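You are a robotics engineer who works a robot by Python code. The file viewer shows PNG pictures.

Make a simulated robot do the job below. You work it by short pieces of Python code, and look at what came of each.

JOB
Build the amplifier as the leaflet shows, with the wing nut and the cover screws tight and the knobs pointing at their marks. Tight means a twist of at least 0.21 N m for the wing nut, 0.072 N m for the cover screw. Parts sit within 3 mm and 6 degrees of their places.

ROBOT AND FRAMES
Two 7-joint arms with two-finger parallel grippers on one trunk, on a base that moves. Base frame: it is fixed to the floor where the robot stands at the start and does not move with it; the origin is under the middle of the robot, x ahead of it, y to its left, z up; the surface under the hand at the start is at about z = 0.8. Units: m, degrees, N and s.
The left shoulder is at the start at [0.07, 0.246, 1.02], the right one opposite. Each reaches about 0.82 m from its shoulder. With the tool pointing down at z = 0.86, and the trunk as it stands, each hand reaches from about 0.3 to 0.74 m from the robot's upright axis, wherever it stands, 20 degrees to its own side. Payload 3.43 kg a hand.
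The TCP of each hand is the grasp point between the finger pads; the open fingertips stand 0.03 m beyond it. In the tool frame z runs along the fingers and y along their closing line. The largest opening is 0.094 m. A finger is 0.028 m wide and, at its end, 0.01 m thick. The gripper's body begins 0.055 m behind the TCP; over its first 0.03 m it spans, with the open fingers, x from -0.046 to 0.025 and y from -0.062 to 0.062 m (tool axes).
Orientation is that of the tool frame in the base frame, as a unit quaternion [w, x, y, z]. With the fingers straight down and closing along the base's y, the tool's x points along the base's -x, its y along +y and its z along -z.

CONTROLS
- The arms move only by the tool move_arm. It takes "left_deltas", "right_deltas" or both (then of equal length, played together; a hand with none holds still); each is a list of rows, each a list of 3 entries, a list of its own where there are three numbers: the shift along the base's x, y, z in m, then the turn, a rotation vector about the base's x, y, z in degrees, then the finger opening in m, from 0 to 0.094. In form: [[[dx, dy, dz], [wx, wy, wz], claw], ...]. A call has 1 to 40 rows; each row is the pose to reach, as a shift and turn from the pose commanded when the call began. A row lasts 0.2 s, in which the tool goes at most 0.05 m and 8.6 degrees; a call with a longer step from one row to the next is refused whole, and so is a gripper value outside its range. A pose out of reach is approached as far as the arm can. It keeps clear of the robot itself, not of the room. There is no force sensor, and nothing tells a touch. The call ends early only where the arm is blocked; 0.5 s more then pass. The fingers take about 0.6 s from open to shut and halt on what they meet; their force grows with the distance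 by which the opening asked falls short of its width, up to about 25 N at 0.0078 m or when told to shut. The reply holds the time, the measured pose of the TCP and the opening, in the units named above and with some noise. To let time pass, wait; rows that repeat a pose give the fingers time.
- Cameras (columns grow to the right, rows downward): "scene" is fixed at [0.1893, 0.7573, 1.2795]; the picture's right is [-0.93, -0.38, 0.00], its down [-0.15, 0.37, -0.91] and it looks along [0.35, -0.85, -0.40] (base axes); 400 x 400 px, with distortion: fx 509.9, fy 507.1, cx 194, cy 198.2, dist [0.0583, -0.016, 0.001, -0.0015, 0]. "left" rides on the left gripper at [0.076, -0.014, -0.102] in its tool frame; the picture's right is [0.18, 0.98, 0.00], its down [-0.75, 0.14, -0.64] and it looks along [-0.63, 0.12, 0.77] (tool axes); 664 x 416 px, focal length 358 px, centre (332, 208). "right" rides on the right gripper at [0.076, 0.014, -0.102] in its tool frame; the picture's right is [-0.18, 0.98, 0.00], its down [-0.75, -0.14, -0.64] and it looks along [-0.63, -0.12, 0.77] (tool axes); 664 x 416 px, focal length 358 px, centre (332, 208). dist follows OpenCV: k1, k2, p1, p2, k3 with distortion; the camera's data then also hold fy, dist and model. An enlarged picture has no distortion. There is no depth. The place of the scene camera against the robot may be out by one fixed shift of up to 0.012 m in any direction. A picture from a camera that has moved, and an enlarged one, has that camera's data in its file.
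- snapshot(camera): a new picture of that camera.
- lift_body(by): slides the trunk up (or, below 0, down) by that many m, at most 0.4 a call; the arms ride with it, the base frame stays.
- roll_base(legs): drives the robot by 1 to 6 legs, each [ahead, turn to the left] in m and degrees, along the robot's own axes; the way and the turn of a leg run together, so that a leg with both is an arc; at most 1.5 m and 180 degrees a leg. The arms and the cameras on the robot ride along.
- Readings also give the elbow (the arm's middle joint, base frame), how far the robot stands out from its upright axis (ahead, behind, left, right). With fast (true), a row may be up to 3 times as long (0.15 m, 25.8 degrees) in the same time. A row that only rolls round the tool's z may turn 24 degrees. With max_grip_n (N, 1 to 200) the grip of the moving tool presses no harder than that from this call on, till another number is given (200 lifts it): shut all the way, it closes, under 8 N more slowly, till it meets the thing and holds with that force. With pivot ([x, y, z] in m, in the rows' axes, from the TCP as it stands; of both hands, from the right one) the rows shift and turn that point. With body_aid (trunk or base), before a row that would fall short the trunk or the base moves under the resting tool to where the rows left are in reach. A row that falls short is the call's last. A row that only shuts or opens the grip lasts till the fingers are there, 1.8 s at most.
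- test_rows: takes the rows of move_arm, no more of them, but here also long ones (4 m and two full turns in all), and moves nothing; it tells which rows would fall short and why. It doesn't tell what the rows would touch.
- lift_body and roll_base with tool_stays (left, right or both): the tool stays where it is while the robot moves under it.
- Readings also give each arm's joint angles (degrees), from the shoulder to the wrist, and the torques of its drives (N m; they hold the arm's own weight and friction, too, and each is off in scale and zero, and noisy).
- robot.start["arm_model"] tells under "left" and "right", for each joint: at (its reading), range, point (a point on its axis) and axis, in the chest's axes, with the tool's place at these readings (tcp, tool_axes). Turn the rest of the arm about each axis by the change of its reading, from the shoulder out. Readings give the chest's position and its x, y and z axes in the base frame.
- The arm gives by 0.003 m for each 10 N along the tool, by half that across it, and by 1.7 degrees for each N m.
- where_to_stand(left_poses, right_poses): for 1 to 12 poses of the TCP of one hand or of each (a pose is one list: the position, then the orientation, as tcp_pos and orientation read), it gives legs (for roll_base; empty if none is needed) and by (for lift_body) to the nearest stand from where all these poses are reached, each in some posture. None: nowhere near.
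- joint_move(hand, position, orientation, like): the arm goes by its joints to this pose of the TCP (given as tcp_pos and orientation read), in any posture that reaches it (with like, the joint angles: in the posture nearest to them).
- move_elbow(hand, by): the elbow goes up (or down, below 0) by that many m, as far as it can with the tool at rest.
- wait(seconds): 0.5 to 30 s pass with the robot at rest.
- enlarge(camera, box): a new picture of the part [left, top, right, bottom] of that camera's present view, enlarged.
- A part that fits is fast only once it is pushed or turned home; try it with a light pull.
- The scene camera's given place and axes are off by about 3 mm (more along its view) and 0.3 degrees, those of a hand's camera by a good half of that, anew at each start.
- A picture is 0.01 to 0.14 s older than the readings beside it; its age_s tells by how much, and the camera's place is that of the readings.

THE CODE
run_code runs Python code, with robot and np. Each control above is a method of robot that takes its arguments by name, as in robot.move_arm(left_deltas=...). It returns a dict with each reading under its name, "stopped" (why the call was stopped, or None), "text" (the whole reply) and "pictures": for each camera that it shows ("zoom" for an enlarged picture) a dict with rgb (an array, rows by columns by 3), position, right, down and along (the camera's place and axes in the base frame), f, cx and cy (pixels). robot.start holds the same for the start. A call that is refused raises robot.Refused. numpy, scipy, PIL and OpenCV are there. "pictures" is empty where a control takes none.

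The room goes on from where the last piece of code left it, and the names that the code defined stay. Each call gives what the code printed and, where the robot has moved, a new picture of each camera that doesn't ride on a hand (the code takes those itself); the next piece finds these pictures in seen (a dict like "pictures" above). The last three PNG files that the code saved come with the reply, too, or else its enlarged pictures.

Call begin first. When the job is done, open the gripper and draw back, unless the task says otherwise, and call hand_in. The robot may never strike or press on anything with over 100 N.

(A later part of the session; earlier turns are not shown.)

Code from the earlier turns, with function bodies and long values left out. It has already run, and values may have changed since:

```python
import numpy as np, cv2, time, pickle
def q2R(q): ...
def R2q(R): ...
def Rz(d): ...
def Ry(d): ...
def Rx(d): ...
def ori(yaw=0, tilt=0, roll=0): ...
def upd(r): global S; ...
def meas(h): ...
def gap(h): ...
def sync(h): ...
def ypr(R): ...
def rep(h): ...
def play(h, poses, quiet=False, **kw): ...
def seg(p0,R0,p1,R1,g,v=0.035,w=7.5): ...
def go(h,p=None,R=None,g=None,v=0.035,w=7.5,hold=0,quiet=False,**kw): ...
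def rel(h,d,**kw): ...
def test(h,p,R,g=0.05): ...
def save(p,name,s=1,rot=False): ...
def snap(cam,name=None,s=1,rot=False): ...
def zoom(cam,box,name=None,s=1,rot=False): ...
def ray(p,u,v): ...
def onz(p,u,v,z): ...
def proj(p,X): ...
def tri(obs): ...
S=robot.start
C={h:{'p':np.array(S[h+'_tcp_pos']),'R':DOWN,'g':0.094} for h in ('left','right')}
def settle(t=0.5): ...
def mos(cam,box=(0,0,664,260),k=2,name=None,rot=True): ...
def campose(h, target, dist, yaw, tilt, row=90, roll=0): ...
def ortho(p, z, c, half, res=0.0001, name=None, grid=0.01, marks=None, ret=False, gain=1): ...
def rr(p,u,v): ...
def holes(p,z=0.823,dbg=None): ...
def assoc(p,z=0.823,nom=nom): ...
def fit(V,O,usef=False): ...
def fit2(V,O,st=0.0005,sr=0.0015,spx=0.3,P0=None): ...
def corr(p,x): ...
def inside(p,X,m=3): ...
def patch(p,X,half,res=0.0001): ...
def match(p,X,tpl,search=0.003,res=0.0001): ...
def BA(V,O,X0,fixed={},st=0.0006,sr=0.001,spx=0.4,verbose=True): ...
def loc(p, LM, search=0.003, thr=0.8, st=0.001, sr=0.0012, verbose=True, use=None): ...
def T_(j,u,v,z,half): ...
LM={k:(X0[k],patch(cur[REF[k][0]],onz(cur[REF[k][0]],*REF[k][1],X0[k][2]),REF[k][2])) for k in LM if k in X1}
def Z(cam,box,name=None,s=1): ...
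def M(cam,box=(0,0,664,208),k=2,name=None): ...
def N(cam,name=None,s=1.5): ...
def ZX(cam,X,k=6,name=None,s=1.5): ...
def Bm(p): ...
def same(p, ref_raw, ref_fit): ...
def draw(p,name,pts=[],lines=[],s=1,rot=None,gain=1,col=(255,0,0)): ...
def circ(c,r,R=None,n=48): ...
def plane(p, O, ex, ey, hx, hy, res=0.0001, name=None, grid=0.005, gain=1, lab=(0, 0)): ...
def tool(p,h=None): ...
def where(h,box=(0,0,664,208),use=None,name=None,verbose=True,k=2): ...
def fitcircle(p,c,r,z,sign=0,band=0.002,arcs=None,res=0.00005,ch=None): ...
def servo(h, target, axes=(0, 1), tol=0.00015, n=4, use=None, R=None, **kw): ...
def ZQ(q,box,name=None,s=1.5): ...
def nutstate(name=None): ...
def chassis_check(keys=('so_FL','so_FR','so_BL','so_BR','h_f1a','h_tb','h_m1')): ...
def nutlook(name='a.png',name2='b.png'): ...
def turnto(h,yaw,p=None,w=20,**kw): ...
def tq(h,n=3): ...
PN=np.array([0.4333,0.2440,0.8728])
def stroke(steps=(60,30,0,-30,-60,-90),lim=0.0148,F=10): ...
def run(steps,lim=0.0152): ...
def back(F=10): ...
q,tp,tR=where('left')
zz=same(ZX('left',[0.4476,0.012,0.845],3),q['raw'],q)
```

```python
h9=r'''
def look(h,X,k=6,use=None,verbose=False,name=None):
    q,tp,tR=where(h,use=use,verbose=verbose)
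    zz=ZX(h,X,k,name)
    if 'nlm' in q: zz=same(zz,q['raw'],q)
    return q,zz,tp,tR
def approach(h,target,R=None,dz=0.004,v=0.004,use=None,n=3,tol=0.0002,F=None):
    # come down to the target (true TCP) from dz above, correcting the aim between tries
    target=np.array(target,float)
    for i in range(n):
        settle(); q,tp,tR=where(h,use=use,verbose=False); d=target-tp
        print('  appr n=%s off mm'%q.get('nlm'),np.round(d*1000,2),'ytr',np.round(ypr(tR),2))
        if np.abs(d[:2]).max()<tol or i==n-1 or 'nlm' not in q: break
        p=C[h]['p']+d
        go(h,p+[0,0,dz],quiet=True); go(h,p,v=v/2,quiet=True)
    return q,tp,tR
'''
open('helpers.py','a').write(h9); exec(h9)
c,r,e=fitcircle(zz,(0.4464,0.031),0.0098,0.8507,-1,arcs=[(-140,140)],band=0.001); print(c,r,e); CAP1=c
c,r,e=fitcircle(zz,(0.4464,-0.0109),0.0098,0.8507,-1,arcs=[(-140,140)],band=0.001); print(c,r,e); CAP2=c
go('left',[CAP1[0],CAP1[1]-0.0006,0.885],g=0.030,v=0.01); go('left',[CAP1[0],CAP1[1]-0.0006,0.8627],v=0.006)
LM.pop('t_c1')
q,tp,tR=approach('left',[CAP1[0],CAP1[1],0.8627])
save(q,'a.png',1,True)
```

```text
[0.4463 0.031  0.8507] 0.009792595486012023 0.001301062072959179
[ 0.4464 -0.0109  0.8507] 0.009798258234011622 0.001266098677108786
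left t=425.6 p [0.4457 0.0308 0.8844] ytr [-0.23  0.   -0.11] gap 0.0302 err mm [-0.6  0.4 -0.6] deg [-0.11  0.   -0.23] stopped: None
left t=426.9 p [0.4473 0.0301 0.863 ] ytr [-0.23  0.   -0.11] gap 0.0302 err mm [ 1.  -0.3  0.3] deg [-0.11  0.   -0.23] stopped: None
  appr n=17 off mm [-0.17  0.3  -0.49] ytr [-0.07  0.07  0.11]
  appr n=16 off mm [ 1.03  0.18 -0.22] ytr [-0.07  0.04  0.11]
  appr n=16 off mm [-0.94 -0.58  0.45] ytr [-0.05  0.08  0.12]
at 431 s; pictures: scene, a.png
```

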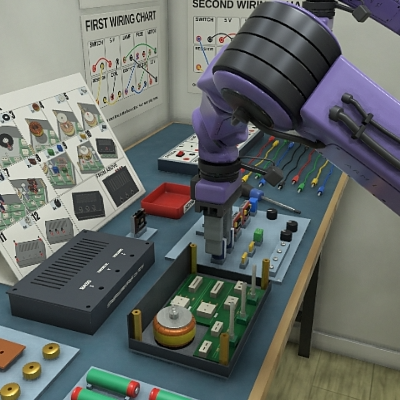

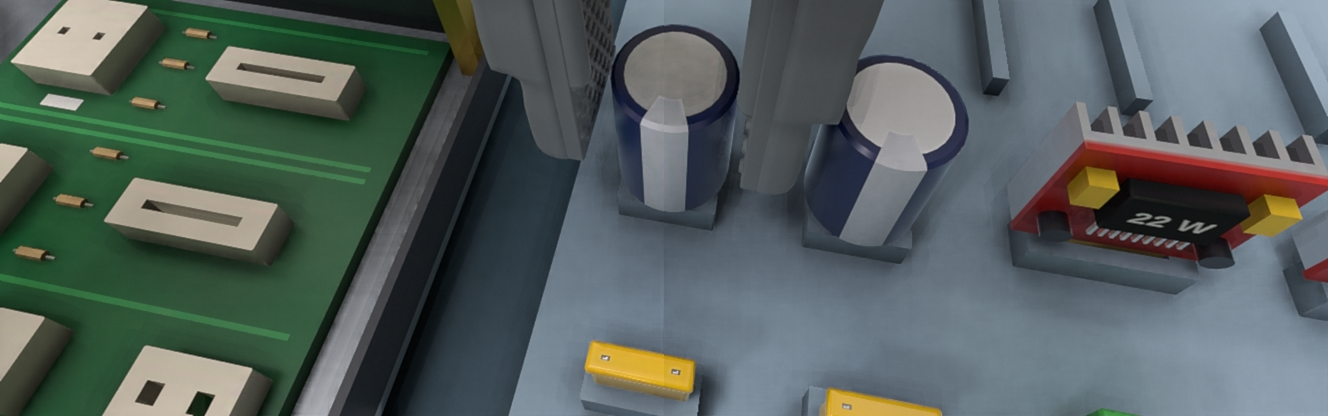

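```python
go('left',[CAP1[0],CAP1[1],0.89],v=0.008)
t0=time.time()
def probe(d):
    if d is not None: rel('left',d,quiet=True)
    settle(); q,tp,tR=where('left',verbose=False,box=(0,0,664,208))
    print(np.round((C['left']['p']-P0)*1000,2),'true',np.round((tp-P0)*1000,2),'read',np.round((meas('left')[0]-P0)*1000,1),S['left_joint angles'],S['chest position'])
P0=C['left']['p'].copy()
probe(None); probe(None)
for i in range(6): probe([0,0.0003,0])
for i in range(6): probe([0,-0.0003,0])
for i in range(5): probe([0.0003,0,0])
for i in range(5): probe([-0.0003,0,0])
for i in range(3): probe([0,0,0])
print(time.time()-t0)
```

```text
left t=432.6 p [0.4462 0.0323 0.8907] ytr [-0.23  0.   -0.11] gap 0.0302 err mm [-0.1  1.3  0.7] deg [-0.11  0.   -0.23] stopped: None
[0. 0. 0.] true [-0.1   0.71  0.08] read [0.  1.4 0.8] [132.3, 16.5, 54.8, 102.9, -29.5, -78.0, 86.8] [0.0011, -0.0013, 1.0194]
[0. 0. 0.] true [-0.15  0.69 -0.02] read [-0.1  1.3  0.7] [132.3, 16.5, 54.8, 102.9, -29.5, -78.0, 86.8] [0.001, -0.0013, 1.0194]
[0.  0.3 0. ] true [-0.16  0.69 -0.  ] read [-0.1  1.3  0.8] [132.3, 16.5, 54.8, 102.9, -29.5, -78.0, 86.8] [0.001, -0.0013, 1.0194]
[0.  0.6 0. ] true [-0.26  0.85 -0.07] read [-1.3  1.4  0.7] [132.4, 16.6, 54.8, 103.0, -29.5, -77.9, 86.7] [0.001, -0.0014, 1.0194]
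[0.  0.9 0. ] true [-0.41  1.49 -0.11] read [-1.4  1.6  0.8] [132.4, 16.7, 54.8, 103.0, -29.5, -77.9, 86.7] [0.001, -0.0013, 1.0194]
[0.  1.2 0. ] true [-0.43  1.47 -0.13] read [-1.4  1.6  0.7] [132.4, 16.7, 54.8, 103.0, -29.5, -77.9, 86.7] [0.001, -0.0013, 1.0194]
[0.  1.5 0. ] true [-0.42  1.46 -0.13] read [-1.4  1.6  0.7] [132.4, 16.7, 54.8, 103.0, -29.5, -77.9, 86.7] [0.001, -0.0013, 1.0194]
[0.  1.8 0. ] true [-0.43  1.47 -0.13] read [-1.4  1.6  0.7] [132.4, 16.7, 54.8, 103.0, -29.5, -77.9, 86.7] [0.001, -0.0013, 1.0194]
[0.  1.5 0. ] true [-0.47  1.88  0.38] read [ 0.   2.2 -0.2] [132.5, 16.7, 54.7, 103.1, -29.4, -78.0, 86.7] [0.001, -0.0013, 1.0194]
[0.  1.2 0. ] true [-0.5   1.84  0.35] read [-0.1  2.2 -0.2] [132.5, 16.7, 54.7, 103.1, -29.4, -78.0, 86.7] [0.001, -0.0013, 1.0194]
[0.  0.9 0. ] true [-0.48  1.87  0.37] read [ 0.   2.2 -0.2] [132.5, 16.7, 54.7, 103.1, -29.4, -78.0, 86.7] [0.001, -0.0013, 1.0194]
[0.  0.6 0. ] true [-0.49  1.87  0.37] read [ 0.   2.2 -0.2] [132.5, 16.7, 54.7, 103.1, -29.4, -78.0, 86.7] [0.001, -0.0013, 1.0194]
[0.  0.3 0. ] true [-0.01  0.87  0.25] read [0.1 0.  0.6] [132.4, 16.5, 54.8, 102.8, -29.4, -78.0, 86.7] [0.001, -0.0014, 1.0194]
[0. 0. 0.] true [-0.01  0.85  0.26] read [0.1 0.1 0.6] [132.4, 16.5, 54.8, 102.8, -29.4, -78.0, 86.7] [0.001, -0.0013, 1.0194]
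[0.3 0.  0. ] true [-0.01  0.86  0.26] read [0.1 0.1 0.6] [132.4, 16.5, 54.8, 102.8, -29.4, -78.0, 86.7] [0.001, -0.0013, 1.0194]
[0.6 0.  0. ] true [-0.01  0.86  0.26] read [0.1 0.1 0.6] [132.4, 16.5, 54.8, 102.8, -29.4, -78.0, 86.7] [0.001, -0.0013, 1.0194]
[0.9 0.  0. ] true [-0.01  0.85  0.26] read [0.1 0.1 0.6] [132.4, 16.5, 54.8, 102.8, -29.4, -78.0, 86.7] [0.001, -0.0013, 1.0194]
[1.2 0.  0. ] true [0.92 0.84 0.09] read [0.6 1.8 1. ] [132.3, 16.5, 54.7, 102.7, -29.4, -78.0, 86.6] [0.001, -0.0013, 1.0194]
[1.5 0.  0. ] true [0.9  0.83 0.1 ] read [0.6 1.8 1. ] [132.3, 16.5, 54.7, 102.7, -29.4, -78.0, 86.6] [0.001, -0.0013, 1.0194]
[1.2 0.  0. ] true [0.91 0.85 0.11] read [0.6 1.8 1. ] [132.3, 16.5, 54.7, 102.7, -29.4, -78.0, 86.6] [0.001, -0.0013, 1.0194]
[0.9 0.  0. ] true [0.91 0.84 0.11] read [0.6 1.8 1. ] [132.3, 16.5, 54.7, 102.7, -29.4, -78.0, 86.6] [0.001, -0.0013, 1.0194]
[0.6 0.  0. ] true [0.07 0.39 0.03] read [-0.4  0.2  0.9] [132.4, 16.4, 54.8, 102.8, -29.4, -77.9, 86.7] [0.001, -0.0013, 1.0194]
[0.3 0.  0. ] true [0.07 0.36 0.02] read [-0.4  0.2  0.9] [132.4, 16.4, 54.8, 102.8, -29.4, -77.9, 86.7] [0.001, -0.0013, 1.0194]
[0. 0. 0.] true [0.08 0.38 0.02] read [-0.4  0.2  0.9] [132.4, 16.4, 54.8, 102.8, -29.4, -77.9, 86.7] [0.001, -0.0013, 1.0194]
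[0. 0. 0.] true [0.07 0.38 0.03] read [-0.4  0.2  0.9] [132.4, 16.4, 54.8, 102.8, -29.4, -77.9, 86.7] [0.001, -0.0013, 1.0194]
[0. 0. 0.] true [0.07 0.38 0.03] read [-0.4  0.2  0.9] [132.4, 16.4, 54.8, 102.8, -29.4, -77.9, 86.7] [0.001, -0.0013, 1.0194]
[0. 0. 0.] true [0.07 0.39 0.02] read [-0.4  0.2  0.9] [132.4, 16.4, 54.8, 102.8, -29.4, -77.9, 86.7] [0.001, -0.0013, 1.0194]
69.20321893692017
at 455 s; pictures: scene, 990_zoom.png, 993_zoom.png, 994_zoom.png
```

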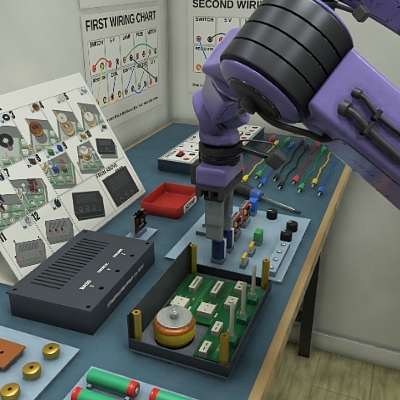

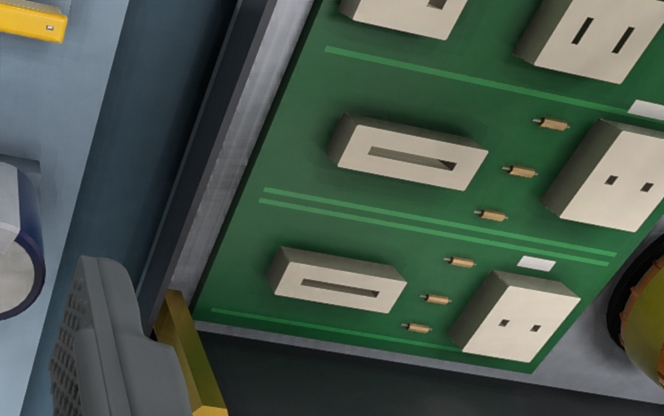

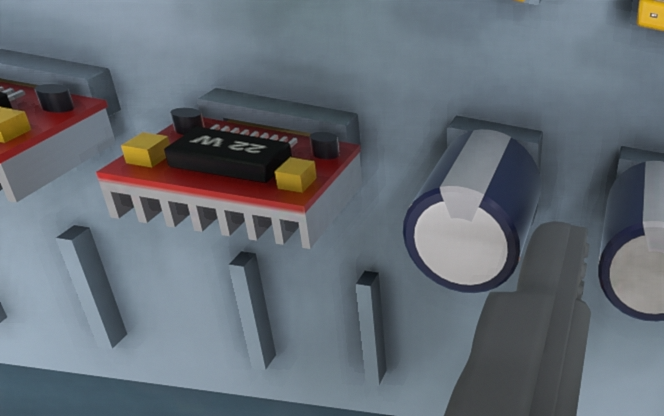

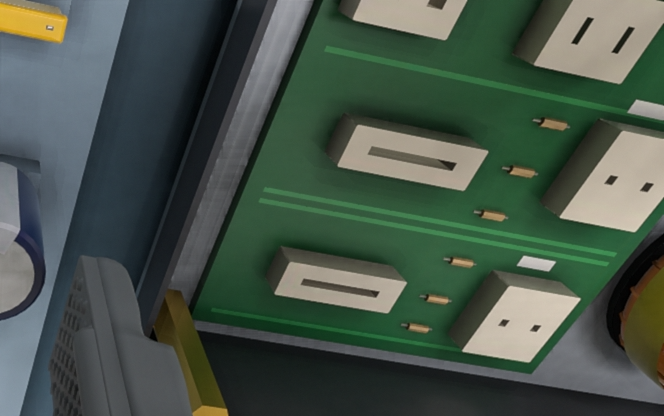

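```python
h10=r'''
def land(h,target,off=None,dz=0.002,tol=(0.0002,0.0002),n=6,use=None,box=(0,0,664,208),v=0.001):
    # re-land from dz above until the tool point 'off' (tool frame) is over target; the aim is corrected by the running mean of the landing error
    target=np.array(target,float); errs=[]
    for i in range(n):
        settle(); q,tp,tR=where(h,use=use,verbose=False,box=box)
        X=tp if off is None else tp+tR.apply(off); d=target-X
        errs.append(X-C[h]['p'])
        print('  land n=%s off mm'%q.get('nlm'),np.round(d*1000,2),'ytr',np.round(ypr(tR),2))
        if 'nlm' not in q or (abs(d[0])<tol[0] and abs(d[1])<tol[1]) or i==n-1: break
        p=target-np.mean(errs[-4:],0)
        go(h,p+[0,0,dz],quiet=True); go(h,p,v=v,quiet=True)
    return q,tp,tR
'''
open('helpers.py','a').write(h10); exec(h10)
go('left',[CAP1[0]+0.0003,CAP1[1]-0.0005,0.8660],v=0.006,quiet=True); go('left',[CAP1[0]+0.0003,CAP1[1]-0.0005,0.8627],v=0.001,quiet=True)
q,tp,tR=land('left',[CAP1[0],CAP1[1],0.8627],tol=(0.0005,0.0002))
go('left',g=0.0,max_grip_n=25); settle()
q,zz,tp,tR=look('left',CAP1-[0.005,0,0.005],4,verbose=True,name='a.png')
c,r,e=fitcircle(zz,CAP1,0.0098,0.8507,-1,arcs=[(-140,140)],band=0.001); print(c,r,e,(c-CAP1)*1000)
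G_in=zz; OFFT=tR.inv().apply(c-tp); R_in=tR; print(OFFT)
```

```text
land n=18 off mm [ 0.43 -0.28 -0.75] ytr [-0.05  0.06  0.11]
  land n=16 off mm [-0.71  0.19  0.38] ytr [-0.05  0.06  0.12]
  land n=17 off mm [ 0.04 -0.04  0.05] ytr [-0.07  0.07  0.11]
left t=461.8 p [0.446  0.0313 0.8621] ytr [-0.23  0.   -0.11] gap 0.0238 err mm [-0.7  1.  -0. ] deg [-0.11  0.   -0.23] stopped: None
loc n=17/17 med 0.17 px dpos mm [-0.28 -0.1   0.14] deg [-0.01  0.13 -0.02]
 true tcp [0.4463 0.0309 0.8626] -cmd mm [-0.33  0.62  0.49] ytr [-0.06  0.06  0.13]
[0.4463 0.0309 0.8507] 0.009775327041123704 0.002640222812025708 [ 0.0504 -0.0889  0.    ]
[ 0.     -0.      0.0119]
at 462 s; pictures: scene, a.png
```

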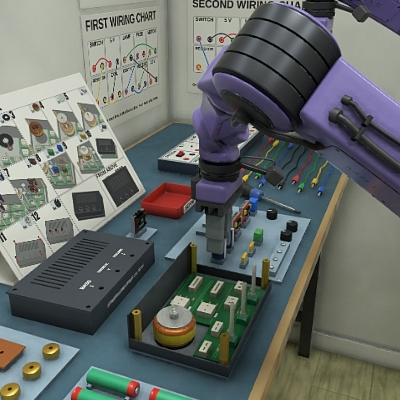

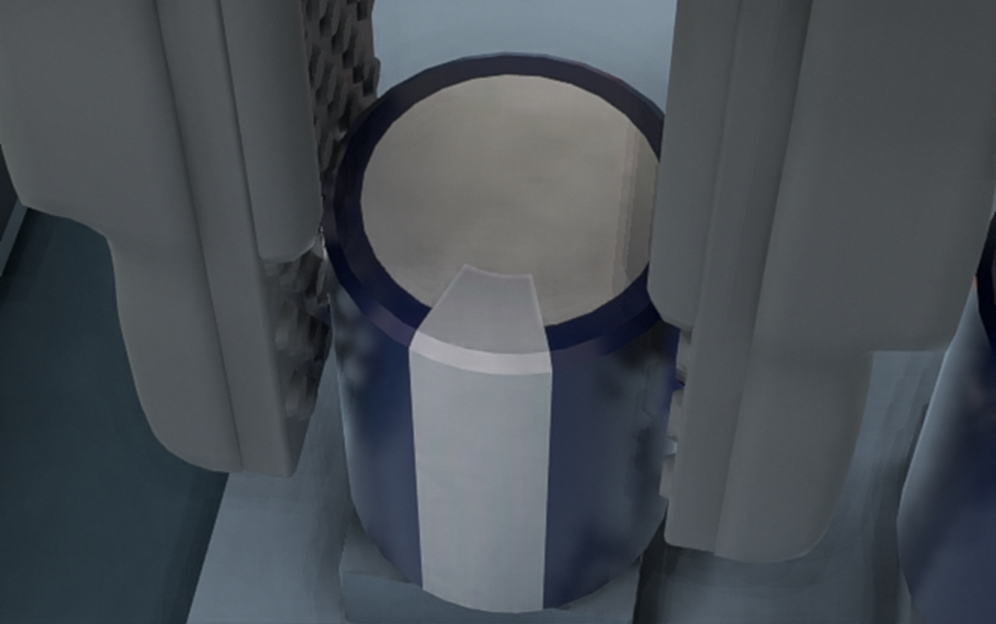

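```python
def shift_in_hand(ref,name=None,h='left'):
    # same enlargement as ref, blended, to see whether the held part moved
    f0=357.6; k=ref['f']/f0; u0=332-ref['cx']/k; v0=208-ref['cy']/k
    z=Z(h,[round(u0),round(v0),round(u0+664/k),round(v0+416/k)])
    a=cv2.cvtColor(ref['rgb'],cv2.COLOR_RGB2GRAY); b=cv2.cvtColor(z['rgb'],cv2.COLOR_RGB2GRAY)
    e=lambda g: np.clip(np.hypot(*np.gradient(cv2.GaussianBlur(g.astype(np.float32),(0,0),1)))*25,0,255).astype(np.uint8)
    if name: save(np.dstack([e(a),e(b),e(b)]),name,1.5,True)
    return z
rel('left',[0,0,0.012],v=0.002); rel('left',[0,0,0.03],v=0.01); settle()
shift_in_hand(G_in,'a.png')
go('left',[0.446,0.031,0.97]); settle()
q,zz,tp,tR=look('left',[0.4464,0.031,0.815],5,verbose=True)
ortho(zz,0.8149,(0.4464,0.031),0.016,0.00005,'b.png',grid=0.005,gain=1.5,marks=[CAP1[:2]])
go('left',[0.446,0.031,1.02])
OBS=np.array([0.446,0.031,0.975])
pp,R=campose('right',OBS,0.26,70,62,row=90); print(pp,test('right',pp,R,0.094))
```

```text
left t=463.9 p [0.4449 0.0317 0.8744] ytr [-0.23  0.   -0.11] gap 0.0238 err mm [-1.8  1.4  0.3] deg [-0.11  0.   -0.23] stopped: None
left t=465.1 p [0.4461 0.0309 0.9059] ytr [-0.23  0.   -0.11] gap 0.0238 err mm [-0.6  0.6  1.8] deg [-0.11  0.   -0.23] stopped: None
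left t=466.6 p [0.4465 0.0319 0.9701] ytr [-0.23 -0.    0.  ] gap 0.0238 err mm [0.5 0.9 0.1] deg [ 0.    0.   -0.23] stopped: None
loc n=24/24 med 0.12 px dpos mm [-1.1  -0.35 -1.09] deg [0.02 0.02 0.02]
 true tcp [0.4456 0.032  0.9688] -cmd mm [-0.39  1.02 -1.21] ytr [-0.09  0.06  0.12]
left t=468.0 p [0.4451 0.0315 1.0198] ytr [-0.23  0.   -0.11] gap 0.0238 err mm [-0.9  0.5 -0.2] deg [-0.11  0.   -0.23] stopped: None
[ 0.3975 -0.0917  1.0246] every row is in reach
at 468 s; pictures: scene, a.png, b.png
```

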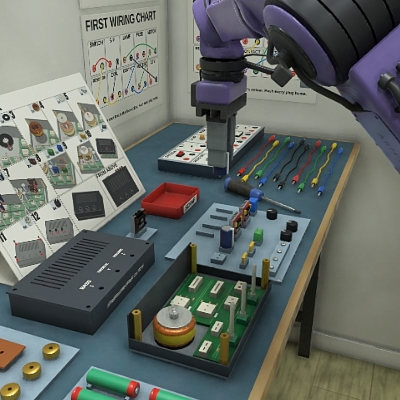

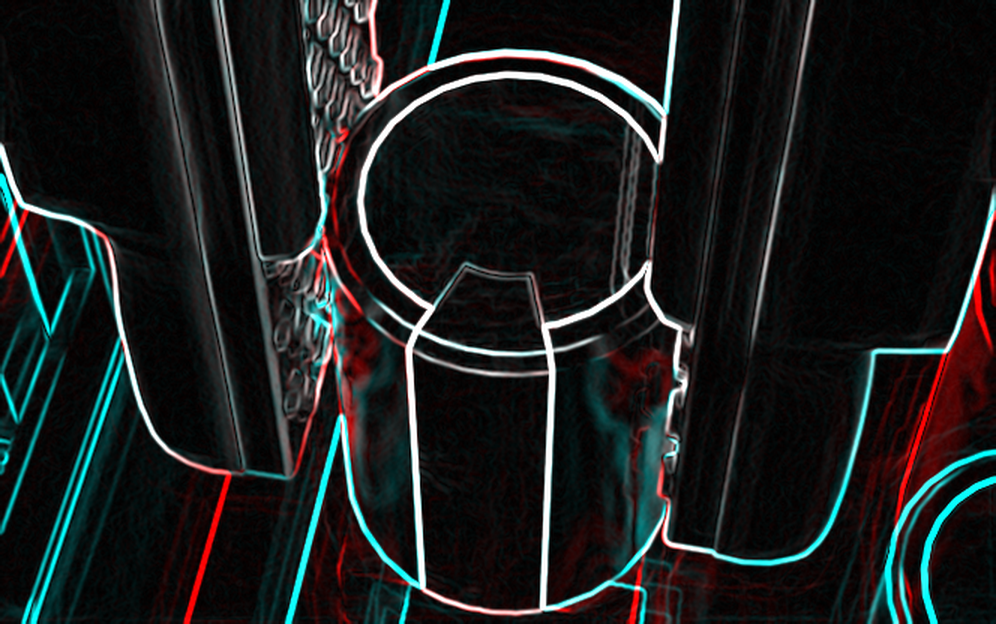

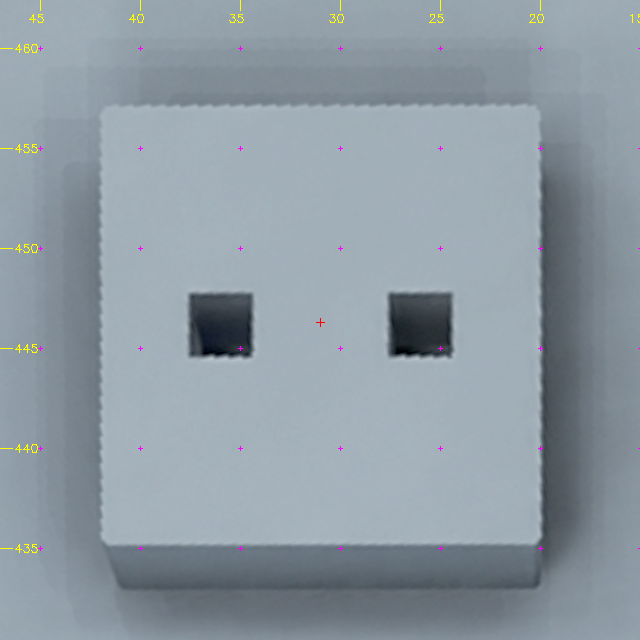

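```python
go('right',[0.38,-0.25,1.08],ori(40,30)); go('right',pp,R); settle()
print(S['right_elbow'])
tp,tR=tool(N('left'))
z=ZX('right',tp-[0,0,0.04],5,'a.png',1.5)
d=tp-z['position']; d[2]=0; d/=np.linalg.norm(d); ex=np.cross(d,[0,0,1])
plane(z,tp-[0,0,0.045],ex,(0,0,1),0.025,0.018,0.00006,'b.png',lab=(0,-45),gain=1.4)
```

```text
right t=469.9 p [ 0.3809 -0.2508  1.0798] ytr [40.18 30.14 -0.29] gap 0.0941 err mm [ 0.9 -0.8 -0.2] deg [-0.1  -0.27  0.03] stopped: None
right t=471.6 p [ 0.399  -0.0915  1.0243] ytr [70.48 62.03 -0.71] gap 0.0941 err mm [ 1.5  0.2 -0.3] deg [-0.09 -0.32 -0.15] stopped: None
[0.1497, -0.5217, 1.0654]
at 472 s; pictures: scene, a.png, b.png
```

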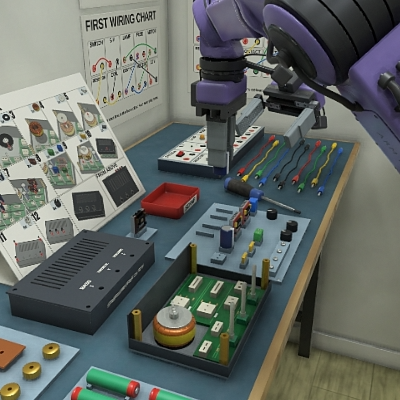

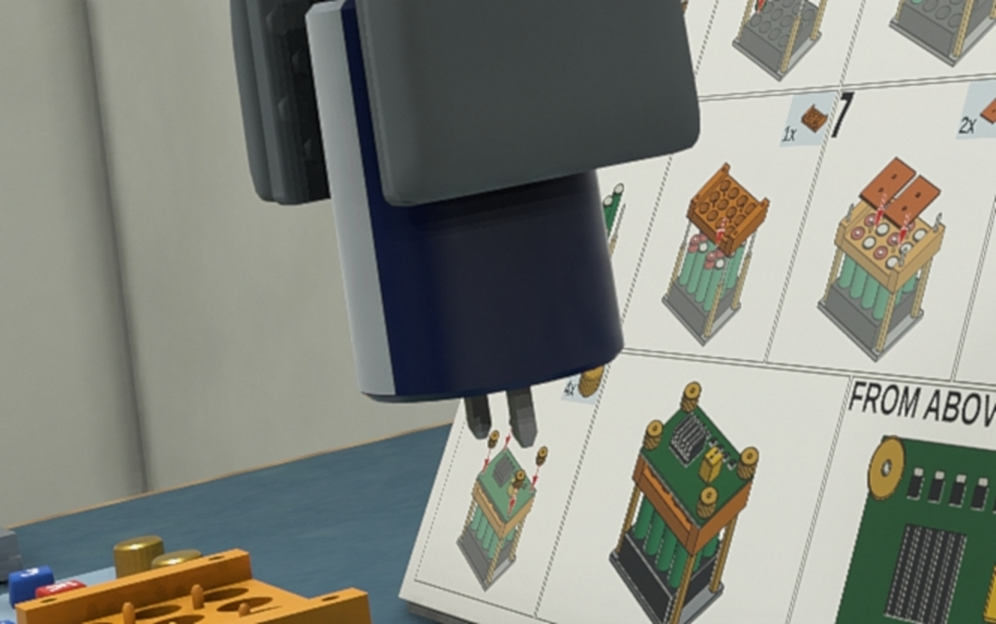

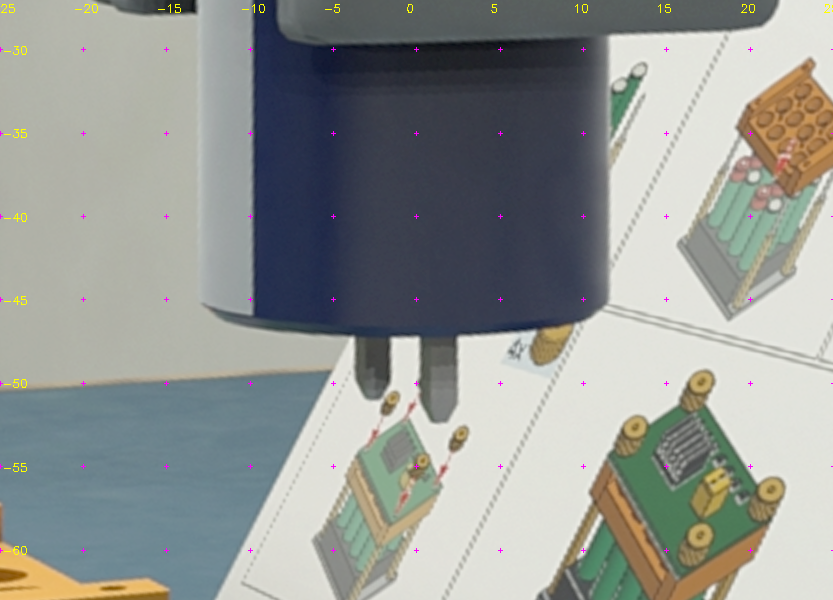

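```python
go('right',[0.36,-0.30,1.08],ori(40,30))
SK={'c1':np.array([0.45085,0.1838,0.8209]),'c2':np.array([0.4089,0.1838,0.8209])}
go('left',[0.4509,0.1838,0.97]); go('left',[0.4512,0.1835,0.89],v=0.02); go('left',[0.4512,0.1835,0.8775],v=0.004,quiet=True); go('left',[0.4512,0.1835,0.8755],v=0.001,quiet=True)
PIN=OFFT+R_in.inv().apply([0,0,-0.041]); print(PIN)
q,tp,tR=land('left',SK['c1']+[0,0,0.0015],off=PIN,tol=(0.0002,0.0002))
save(q,'a.png',1,True)
z=ZX('scene',SK['c1'],6,'b.png',2)
```

```text
right t=474.1 p [ 0.3623 -0.2992  1.0806] ytr [40.14 30.18 -0.17] gap 0.0941 err mm [2.3 0.8 0.6] deg [ 0.   -0.23  0.06] stopped: None
left t=475.7 p [0.4498 0.1831 0.9698] ytr [-0.23 -0.    0.  ] gap 0.0238 err mm [-1.1 -0.7 -0.2] deg [ 0.    0.   -0.23] stopped: None
left t=477.2 p [0.45   0.1822 0.8907] ytr [-0.23  0.   -0.11] gap 0.0238 err mm [-1.2 -1.3  0.7] deg [-0.11  0.   -0.23] stopped: None
[ 0.0001 -0.0001  0.0529]
  land n=11 off mm [ 0.68  0.09 -0.48] ytr [-0.1   0.08  0.1 ]
  land n=12 off mm [ 0.02  0.06 -0.21] ytr [-0.09  0.02  0.11]
at 482 s; pictures: scene, a.png, b.png
```

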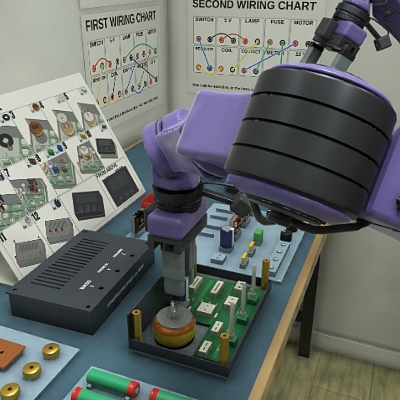

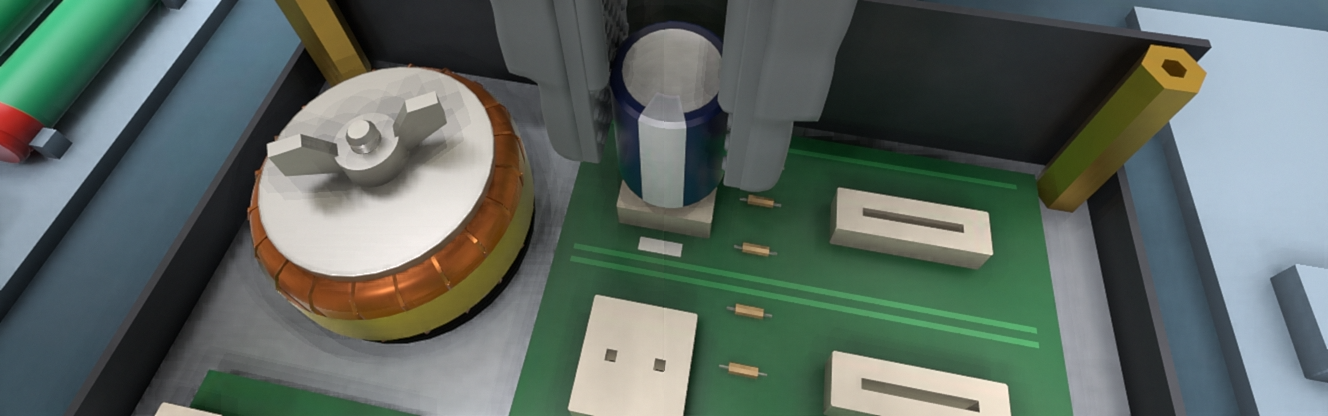

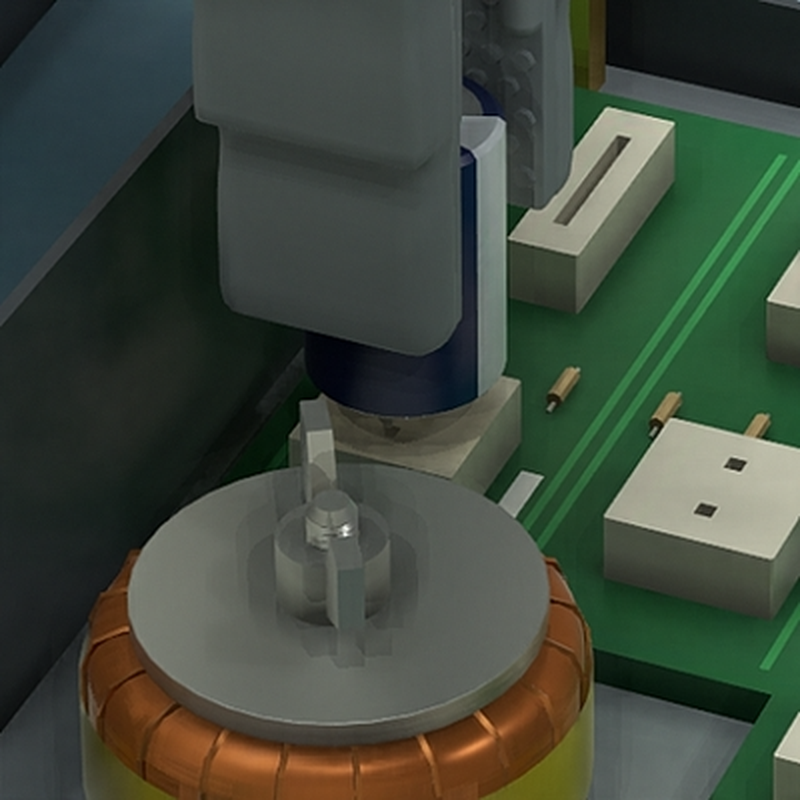

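```python
h11=r'''
def push(h,ref,off,steps,maxlag=0.0025,use=None,dxy=(0,0),box=(0,0,664,208)):
    for dz in steps:
        rel(h,[dxy[0],dxy[1],-dz],v=0.001,quiet=True); settle(); dxy=(0,0)
        q,tp,tR=where(h,use=use,verbose=False,box=box); X=tp+tR.apply(off); lag=tp[2]-C[h]['p'][2]
        print('  push n=%s pin-ref mm'%q.get('nlm'),np.round((X-ref)*1000,2),'true-cmd',np.round((tp-C[h]['p'])*1000,2),'ytr',np.round(ypr(tR),2),'gap',gap(h),'tq',S[h+'_joint torques'][:4],S['stopped'] or '')
        if lag>maxlag or S['stopped']: break
    return q,tp,tR
'''
open('helpers.py','a').write(h11); exec(h11)
q,tp,tR=push('left',SK['c1'],PIN,[0.002,0.002,0.002,0.002,0.002])
shift_in_hand(G_in,'a.png')
z=ZX('scene',SK['c1'],6,'b.png',2)
```

```text
push n=11 pin-ref mm [ 0.01 -0.21  0.5 ] true-cmd [-1.07  0.09  1.3 ] ytr [-0.13  0.11  0.05] gap 0.0238 tq [11.53, -1.02, 6.36, -1.83] 
  push n=11 pin-ref mm [-0.01 -0.34 -0.22] true-cmd [-1.15 -0.13  2.59] ytr [-0.11  0.18  0.15] gap 0.0238 tq [10.22, -1.27, 5.47, -1.31]
at 484 s; pictures: scene, a.png, b.png
```

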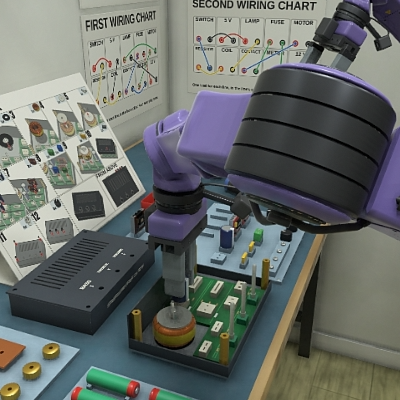

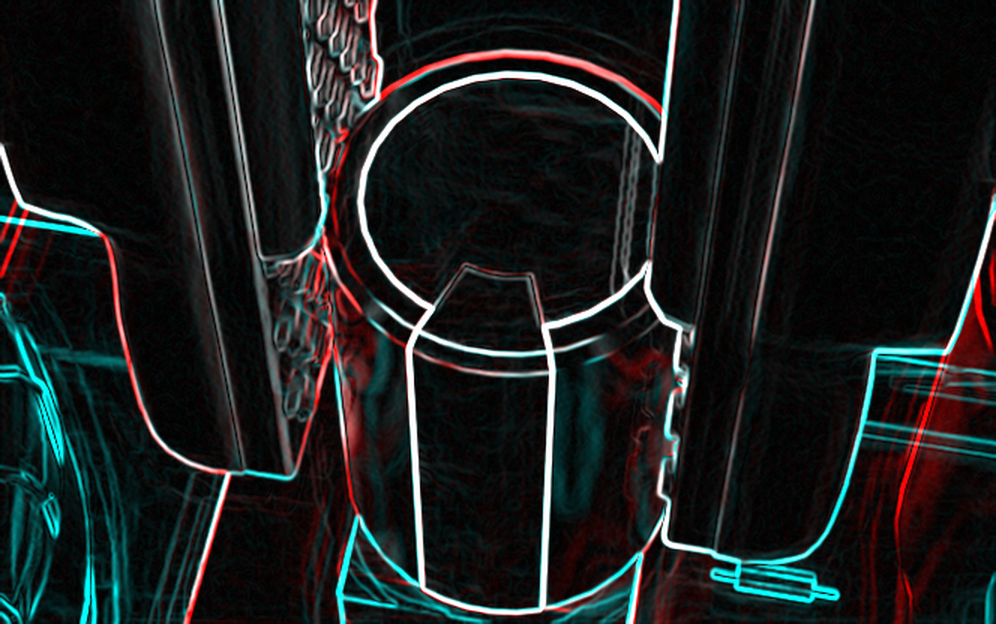

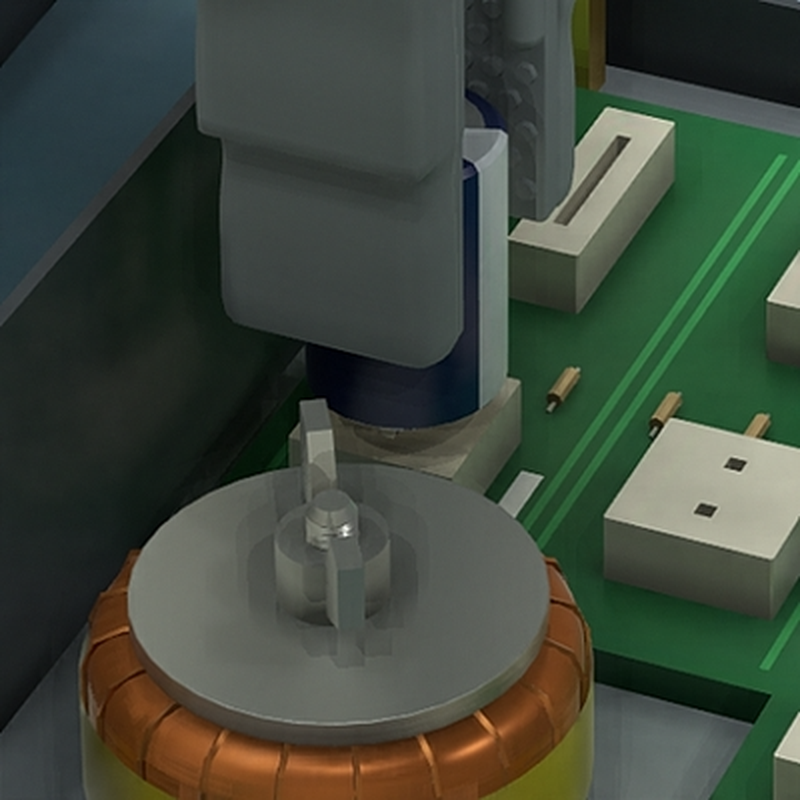

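```python
q,tp,tR=push('left',SK['c1'],PIN,[0.0015,0.0015,0.0015],maxlag=0.0045)
shift_in_hand(G_in,'a.png')
z=ZX('scene',SK['c1'],6,'b.png',2)
```

```text
push n=11 pin-ref mm [-0.01 -0.37 -0.43] true-cmd [-1.16 -0.2   3.88] ytr [-0.12  0.2   0.18] gap 0.0238 tq [10.19, -1.23, 5.24, -1.18] 
  push n=11 pin-ref mm [ 0.02 -0.42 -1.58] true-cmd [-1.11 -0.02  4.23] ytr [-0.16  0.17 -0.06] gap 0.0238 tq [9.25, -0.78, 3.9, -1.66] 
  push n=11 pin-ref mm [ 0.02 -0.43 -1.8 ] true-cmd [-1.27 -0.21  5.51] ytr [-0.16  0.34  0.14] gap 0.0238 tq [8.67, -1.57, 3.93, -0.65]
at 487 s; pictures: scene, a.png, b.png
```

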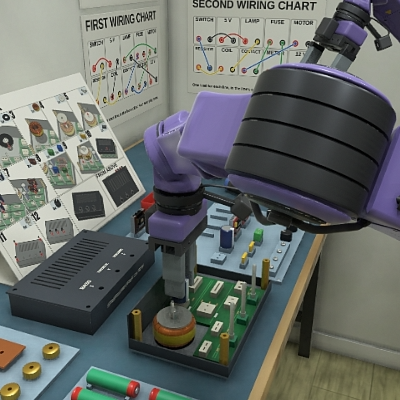

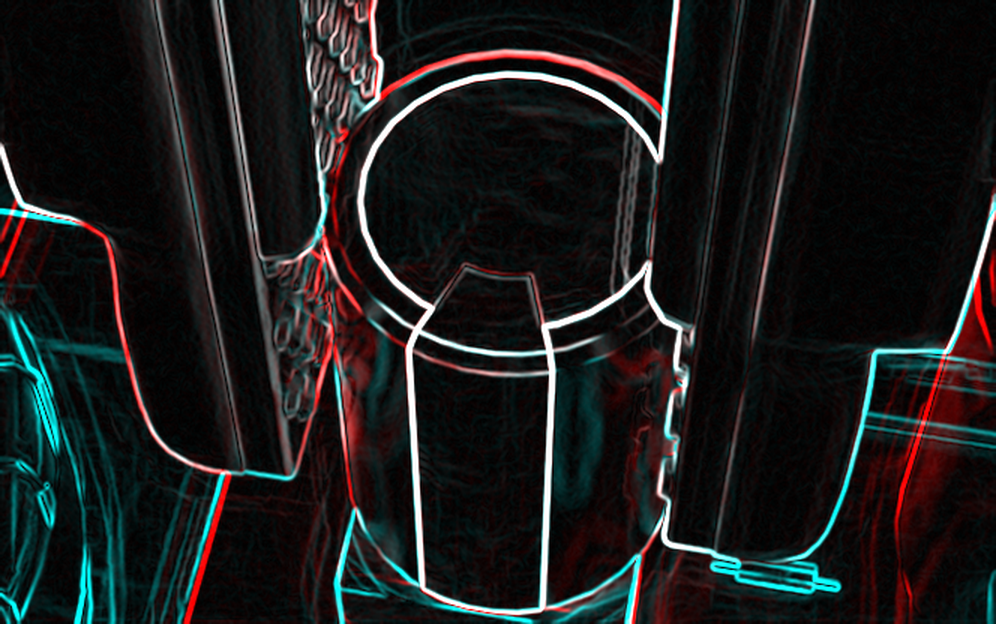

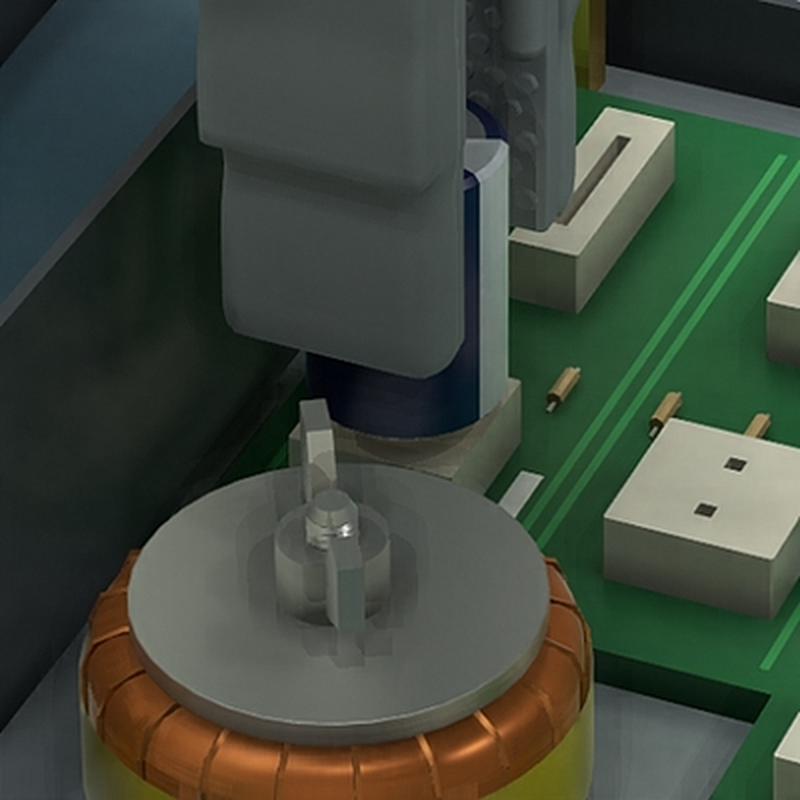

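```python
q,tp,tR=push('left',SK['c1'],PIN,[0.0015]*6,maxlag=0.0085)
shift_in_hand(G_in,'a.png')
z=ZX('scene',SK['c1'],6,'b.png',2)
```

```text
push n=11 pin-ref mm [ 0.03 -0.42 -1.97] true-cmd [-1.3  -0.26  6.83] ytr [-0.17  0.39  0.21] gap 0.0238 tq [7.73, -1.83, 3.53, -0.24] 
  push n=11 pin-ref mm [ 0.04 -0.26 -5.15] true-cmd [-1.12  0.09  5.16] ytr [-0.17  0.2  -0.01] gap 0.0238 tq [8.87, -0.81, 3.65, -1.41] 
  push n=11 pin-ref mm [ 0.04 -0.26 -5.16] true-cmd [-1.21  0.01  6.65] ytr [-0.15  0.29  0.08] gap 0.0238 tq [8.03, -1.92, 3.29, -0.24] 
  push n=11 pin-ref mm [ 0.04 -0.26 -5.14] true-cmd [-1.22 -0.07  8.16] ytr [-0.14  0.31  0.17] gap 0.0238 tq [6.36, -2.26, 2.3, 0.6] 
  push n=11 pin-ref mm [ 0.05 -0.27 -5.16] true-cmd [-1.25 -0.1   9.65] ytr [-0.14  0.35  0.19] gap 0.0238 tq [5.55, -2.38, 1.91, 0.75]
at 493 s; pictures: scene, a.png, b.png
```

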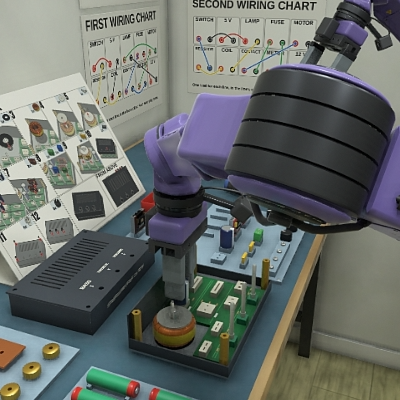

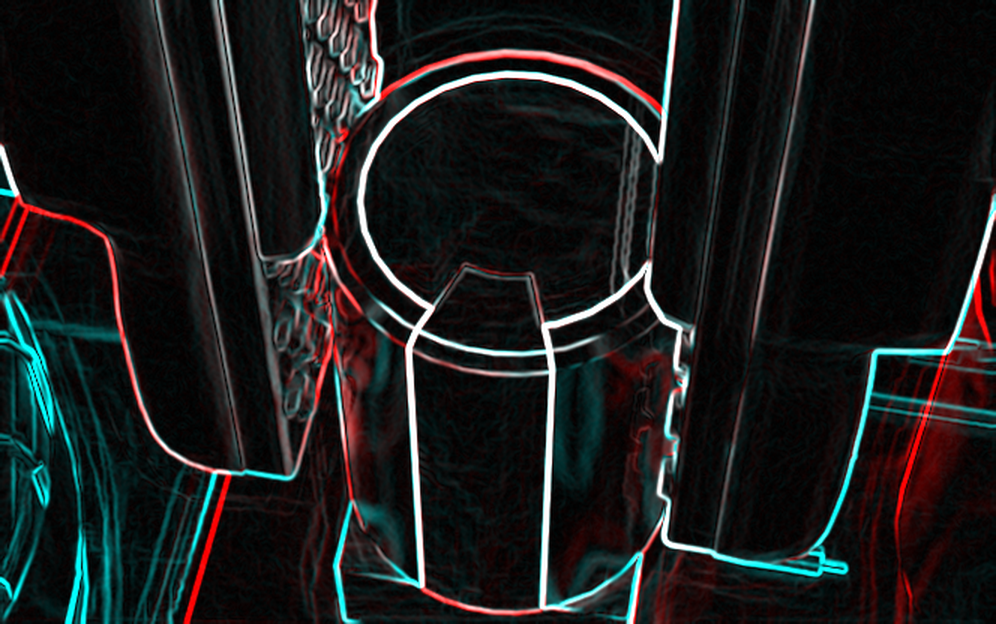

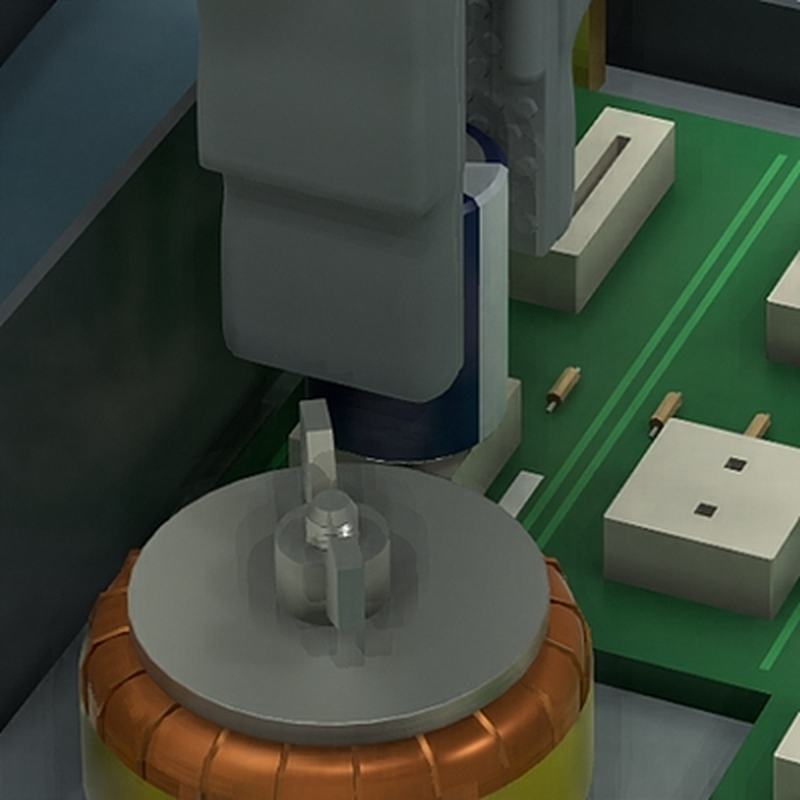

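```python
def pull_release(h,ref,off,tp,gopen,pull=0.0012,use=None,up=0.06):
    p=C[h]['p']; z0=tp[2]
    go(h,[tp[0]+0.0005,tp[1],z0+pull-0.0004],v=0.002,quiet=True); settle()
    q,tp2,tR=where(h,use=use,verbose=False); print('  pull: rose mm %.2f'%((tp2[2]-z0)*1000),'true-cmd',np.round((tp2-C[h]['p'])*1000,2))
    go(h,[tp[0]+0.0005,tp[1],z0-0.0015],v=0.002,quiet=True)
    go(h,g=gopen,hold=2,quiet=True); settle()
    rel(h,[0,0,0.02],v=0.004,quiet=True); rel(h,[0,0,up-0.02],v=0.02,quiet=True)
pull_release('left',SK['c1'],PIN,tp,0.029,pull=0.0016)
settle(); q,zz,tp,tR=look('left',SK['c1']+[0,0,0.025],4,name='a.png')
print(fitcircle(zz,SK['c1'],0.0098,0.8567,-1,arcs=[(-140,140)],band=0.001))
for k in ('h_c1a','h_c1b'): LM.pop(k,None)
LM.pop('t_c2')
go('left',[CAP2[0],CAP2[1],0.93],g=0.030); go('left',[CAP2[0]+0.0003,CAP2[1]-0.0005,0.885],v=0.015)
go('left',[CAP2[0]+0.0003,CAP2[1]-0.0005,0.8660],v=0.006,quiet=True); go('left',[CAP2[0]+0.0003,CAP2[1]-0.0005,0.8627],v=0.001,quiet=True)
q,tp,tR=land('left',[CAP2[0],CAP2[1],0.8627],tol=(0.0005,0.0002))
save(q,'b.png',1,True)
```

```text
pull: rose mm -0.00 true-cmd [-0.23  0.34 -1.2 ]
(array([0.4509, 0.1837, 0.8567]), np.float64(0.00978685021779037), 0.001099678637392007)
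left t=501.3 p [ 0.4447 -0.0104  0.9288] ytr [-0.11  0.   -0.11] gap 0.0295 err mm [-1.7  0.5 -1.2] deg [-0.11  0.   -0.11] stopped: None
left t=502.8 p [ 0.447 -0.012  0.885] ytr [ 0.   -0.11  0.11] gap 0.0295 err mm [ 0.3 -0.6  0. ] deg [0.11 0.11 0.  ] stopped: None
  land n=8 off mm [-0.02 -0.3  -0.3 ] ytr [ 0.01 -0.12  0.18]
  land n=8 off mm [-0.15  0.09  0.68] ytr [-0.   -0.    0.15]
at 507 s; pictures: scene, a.png, b.png
```

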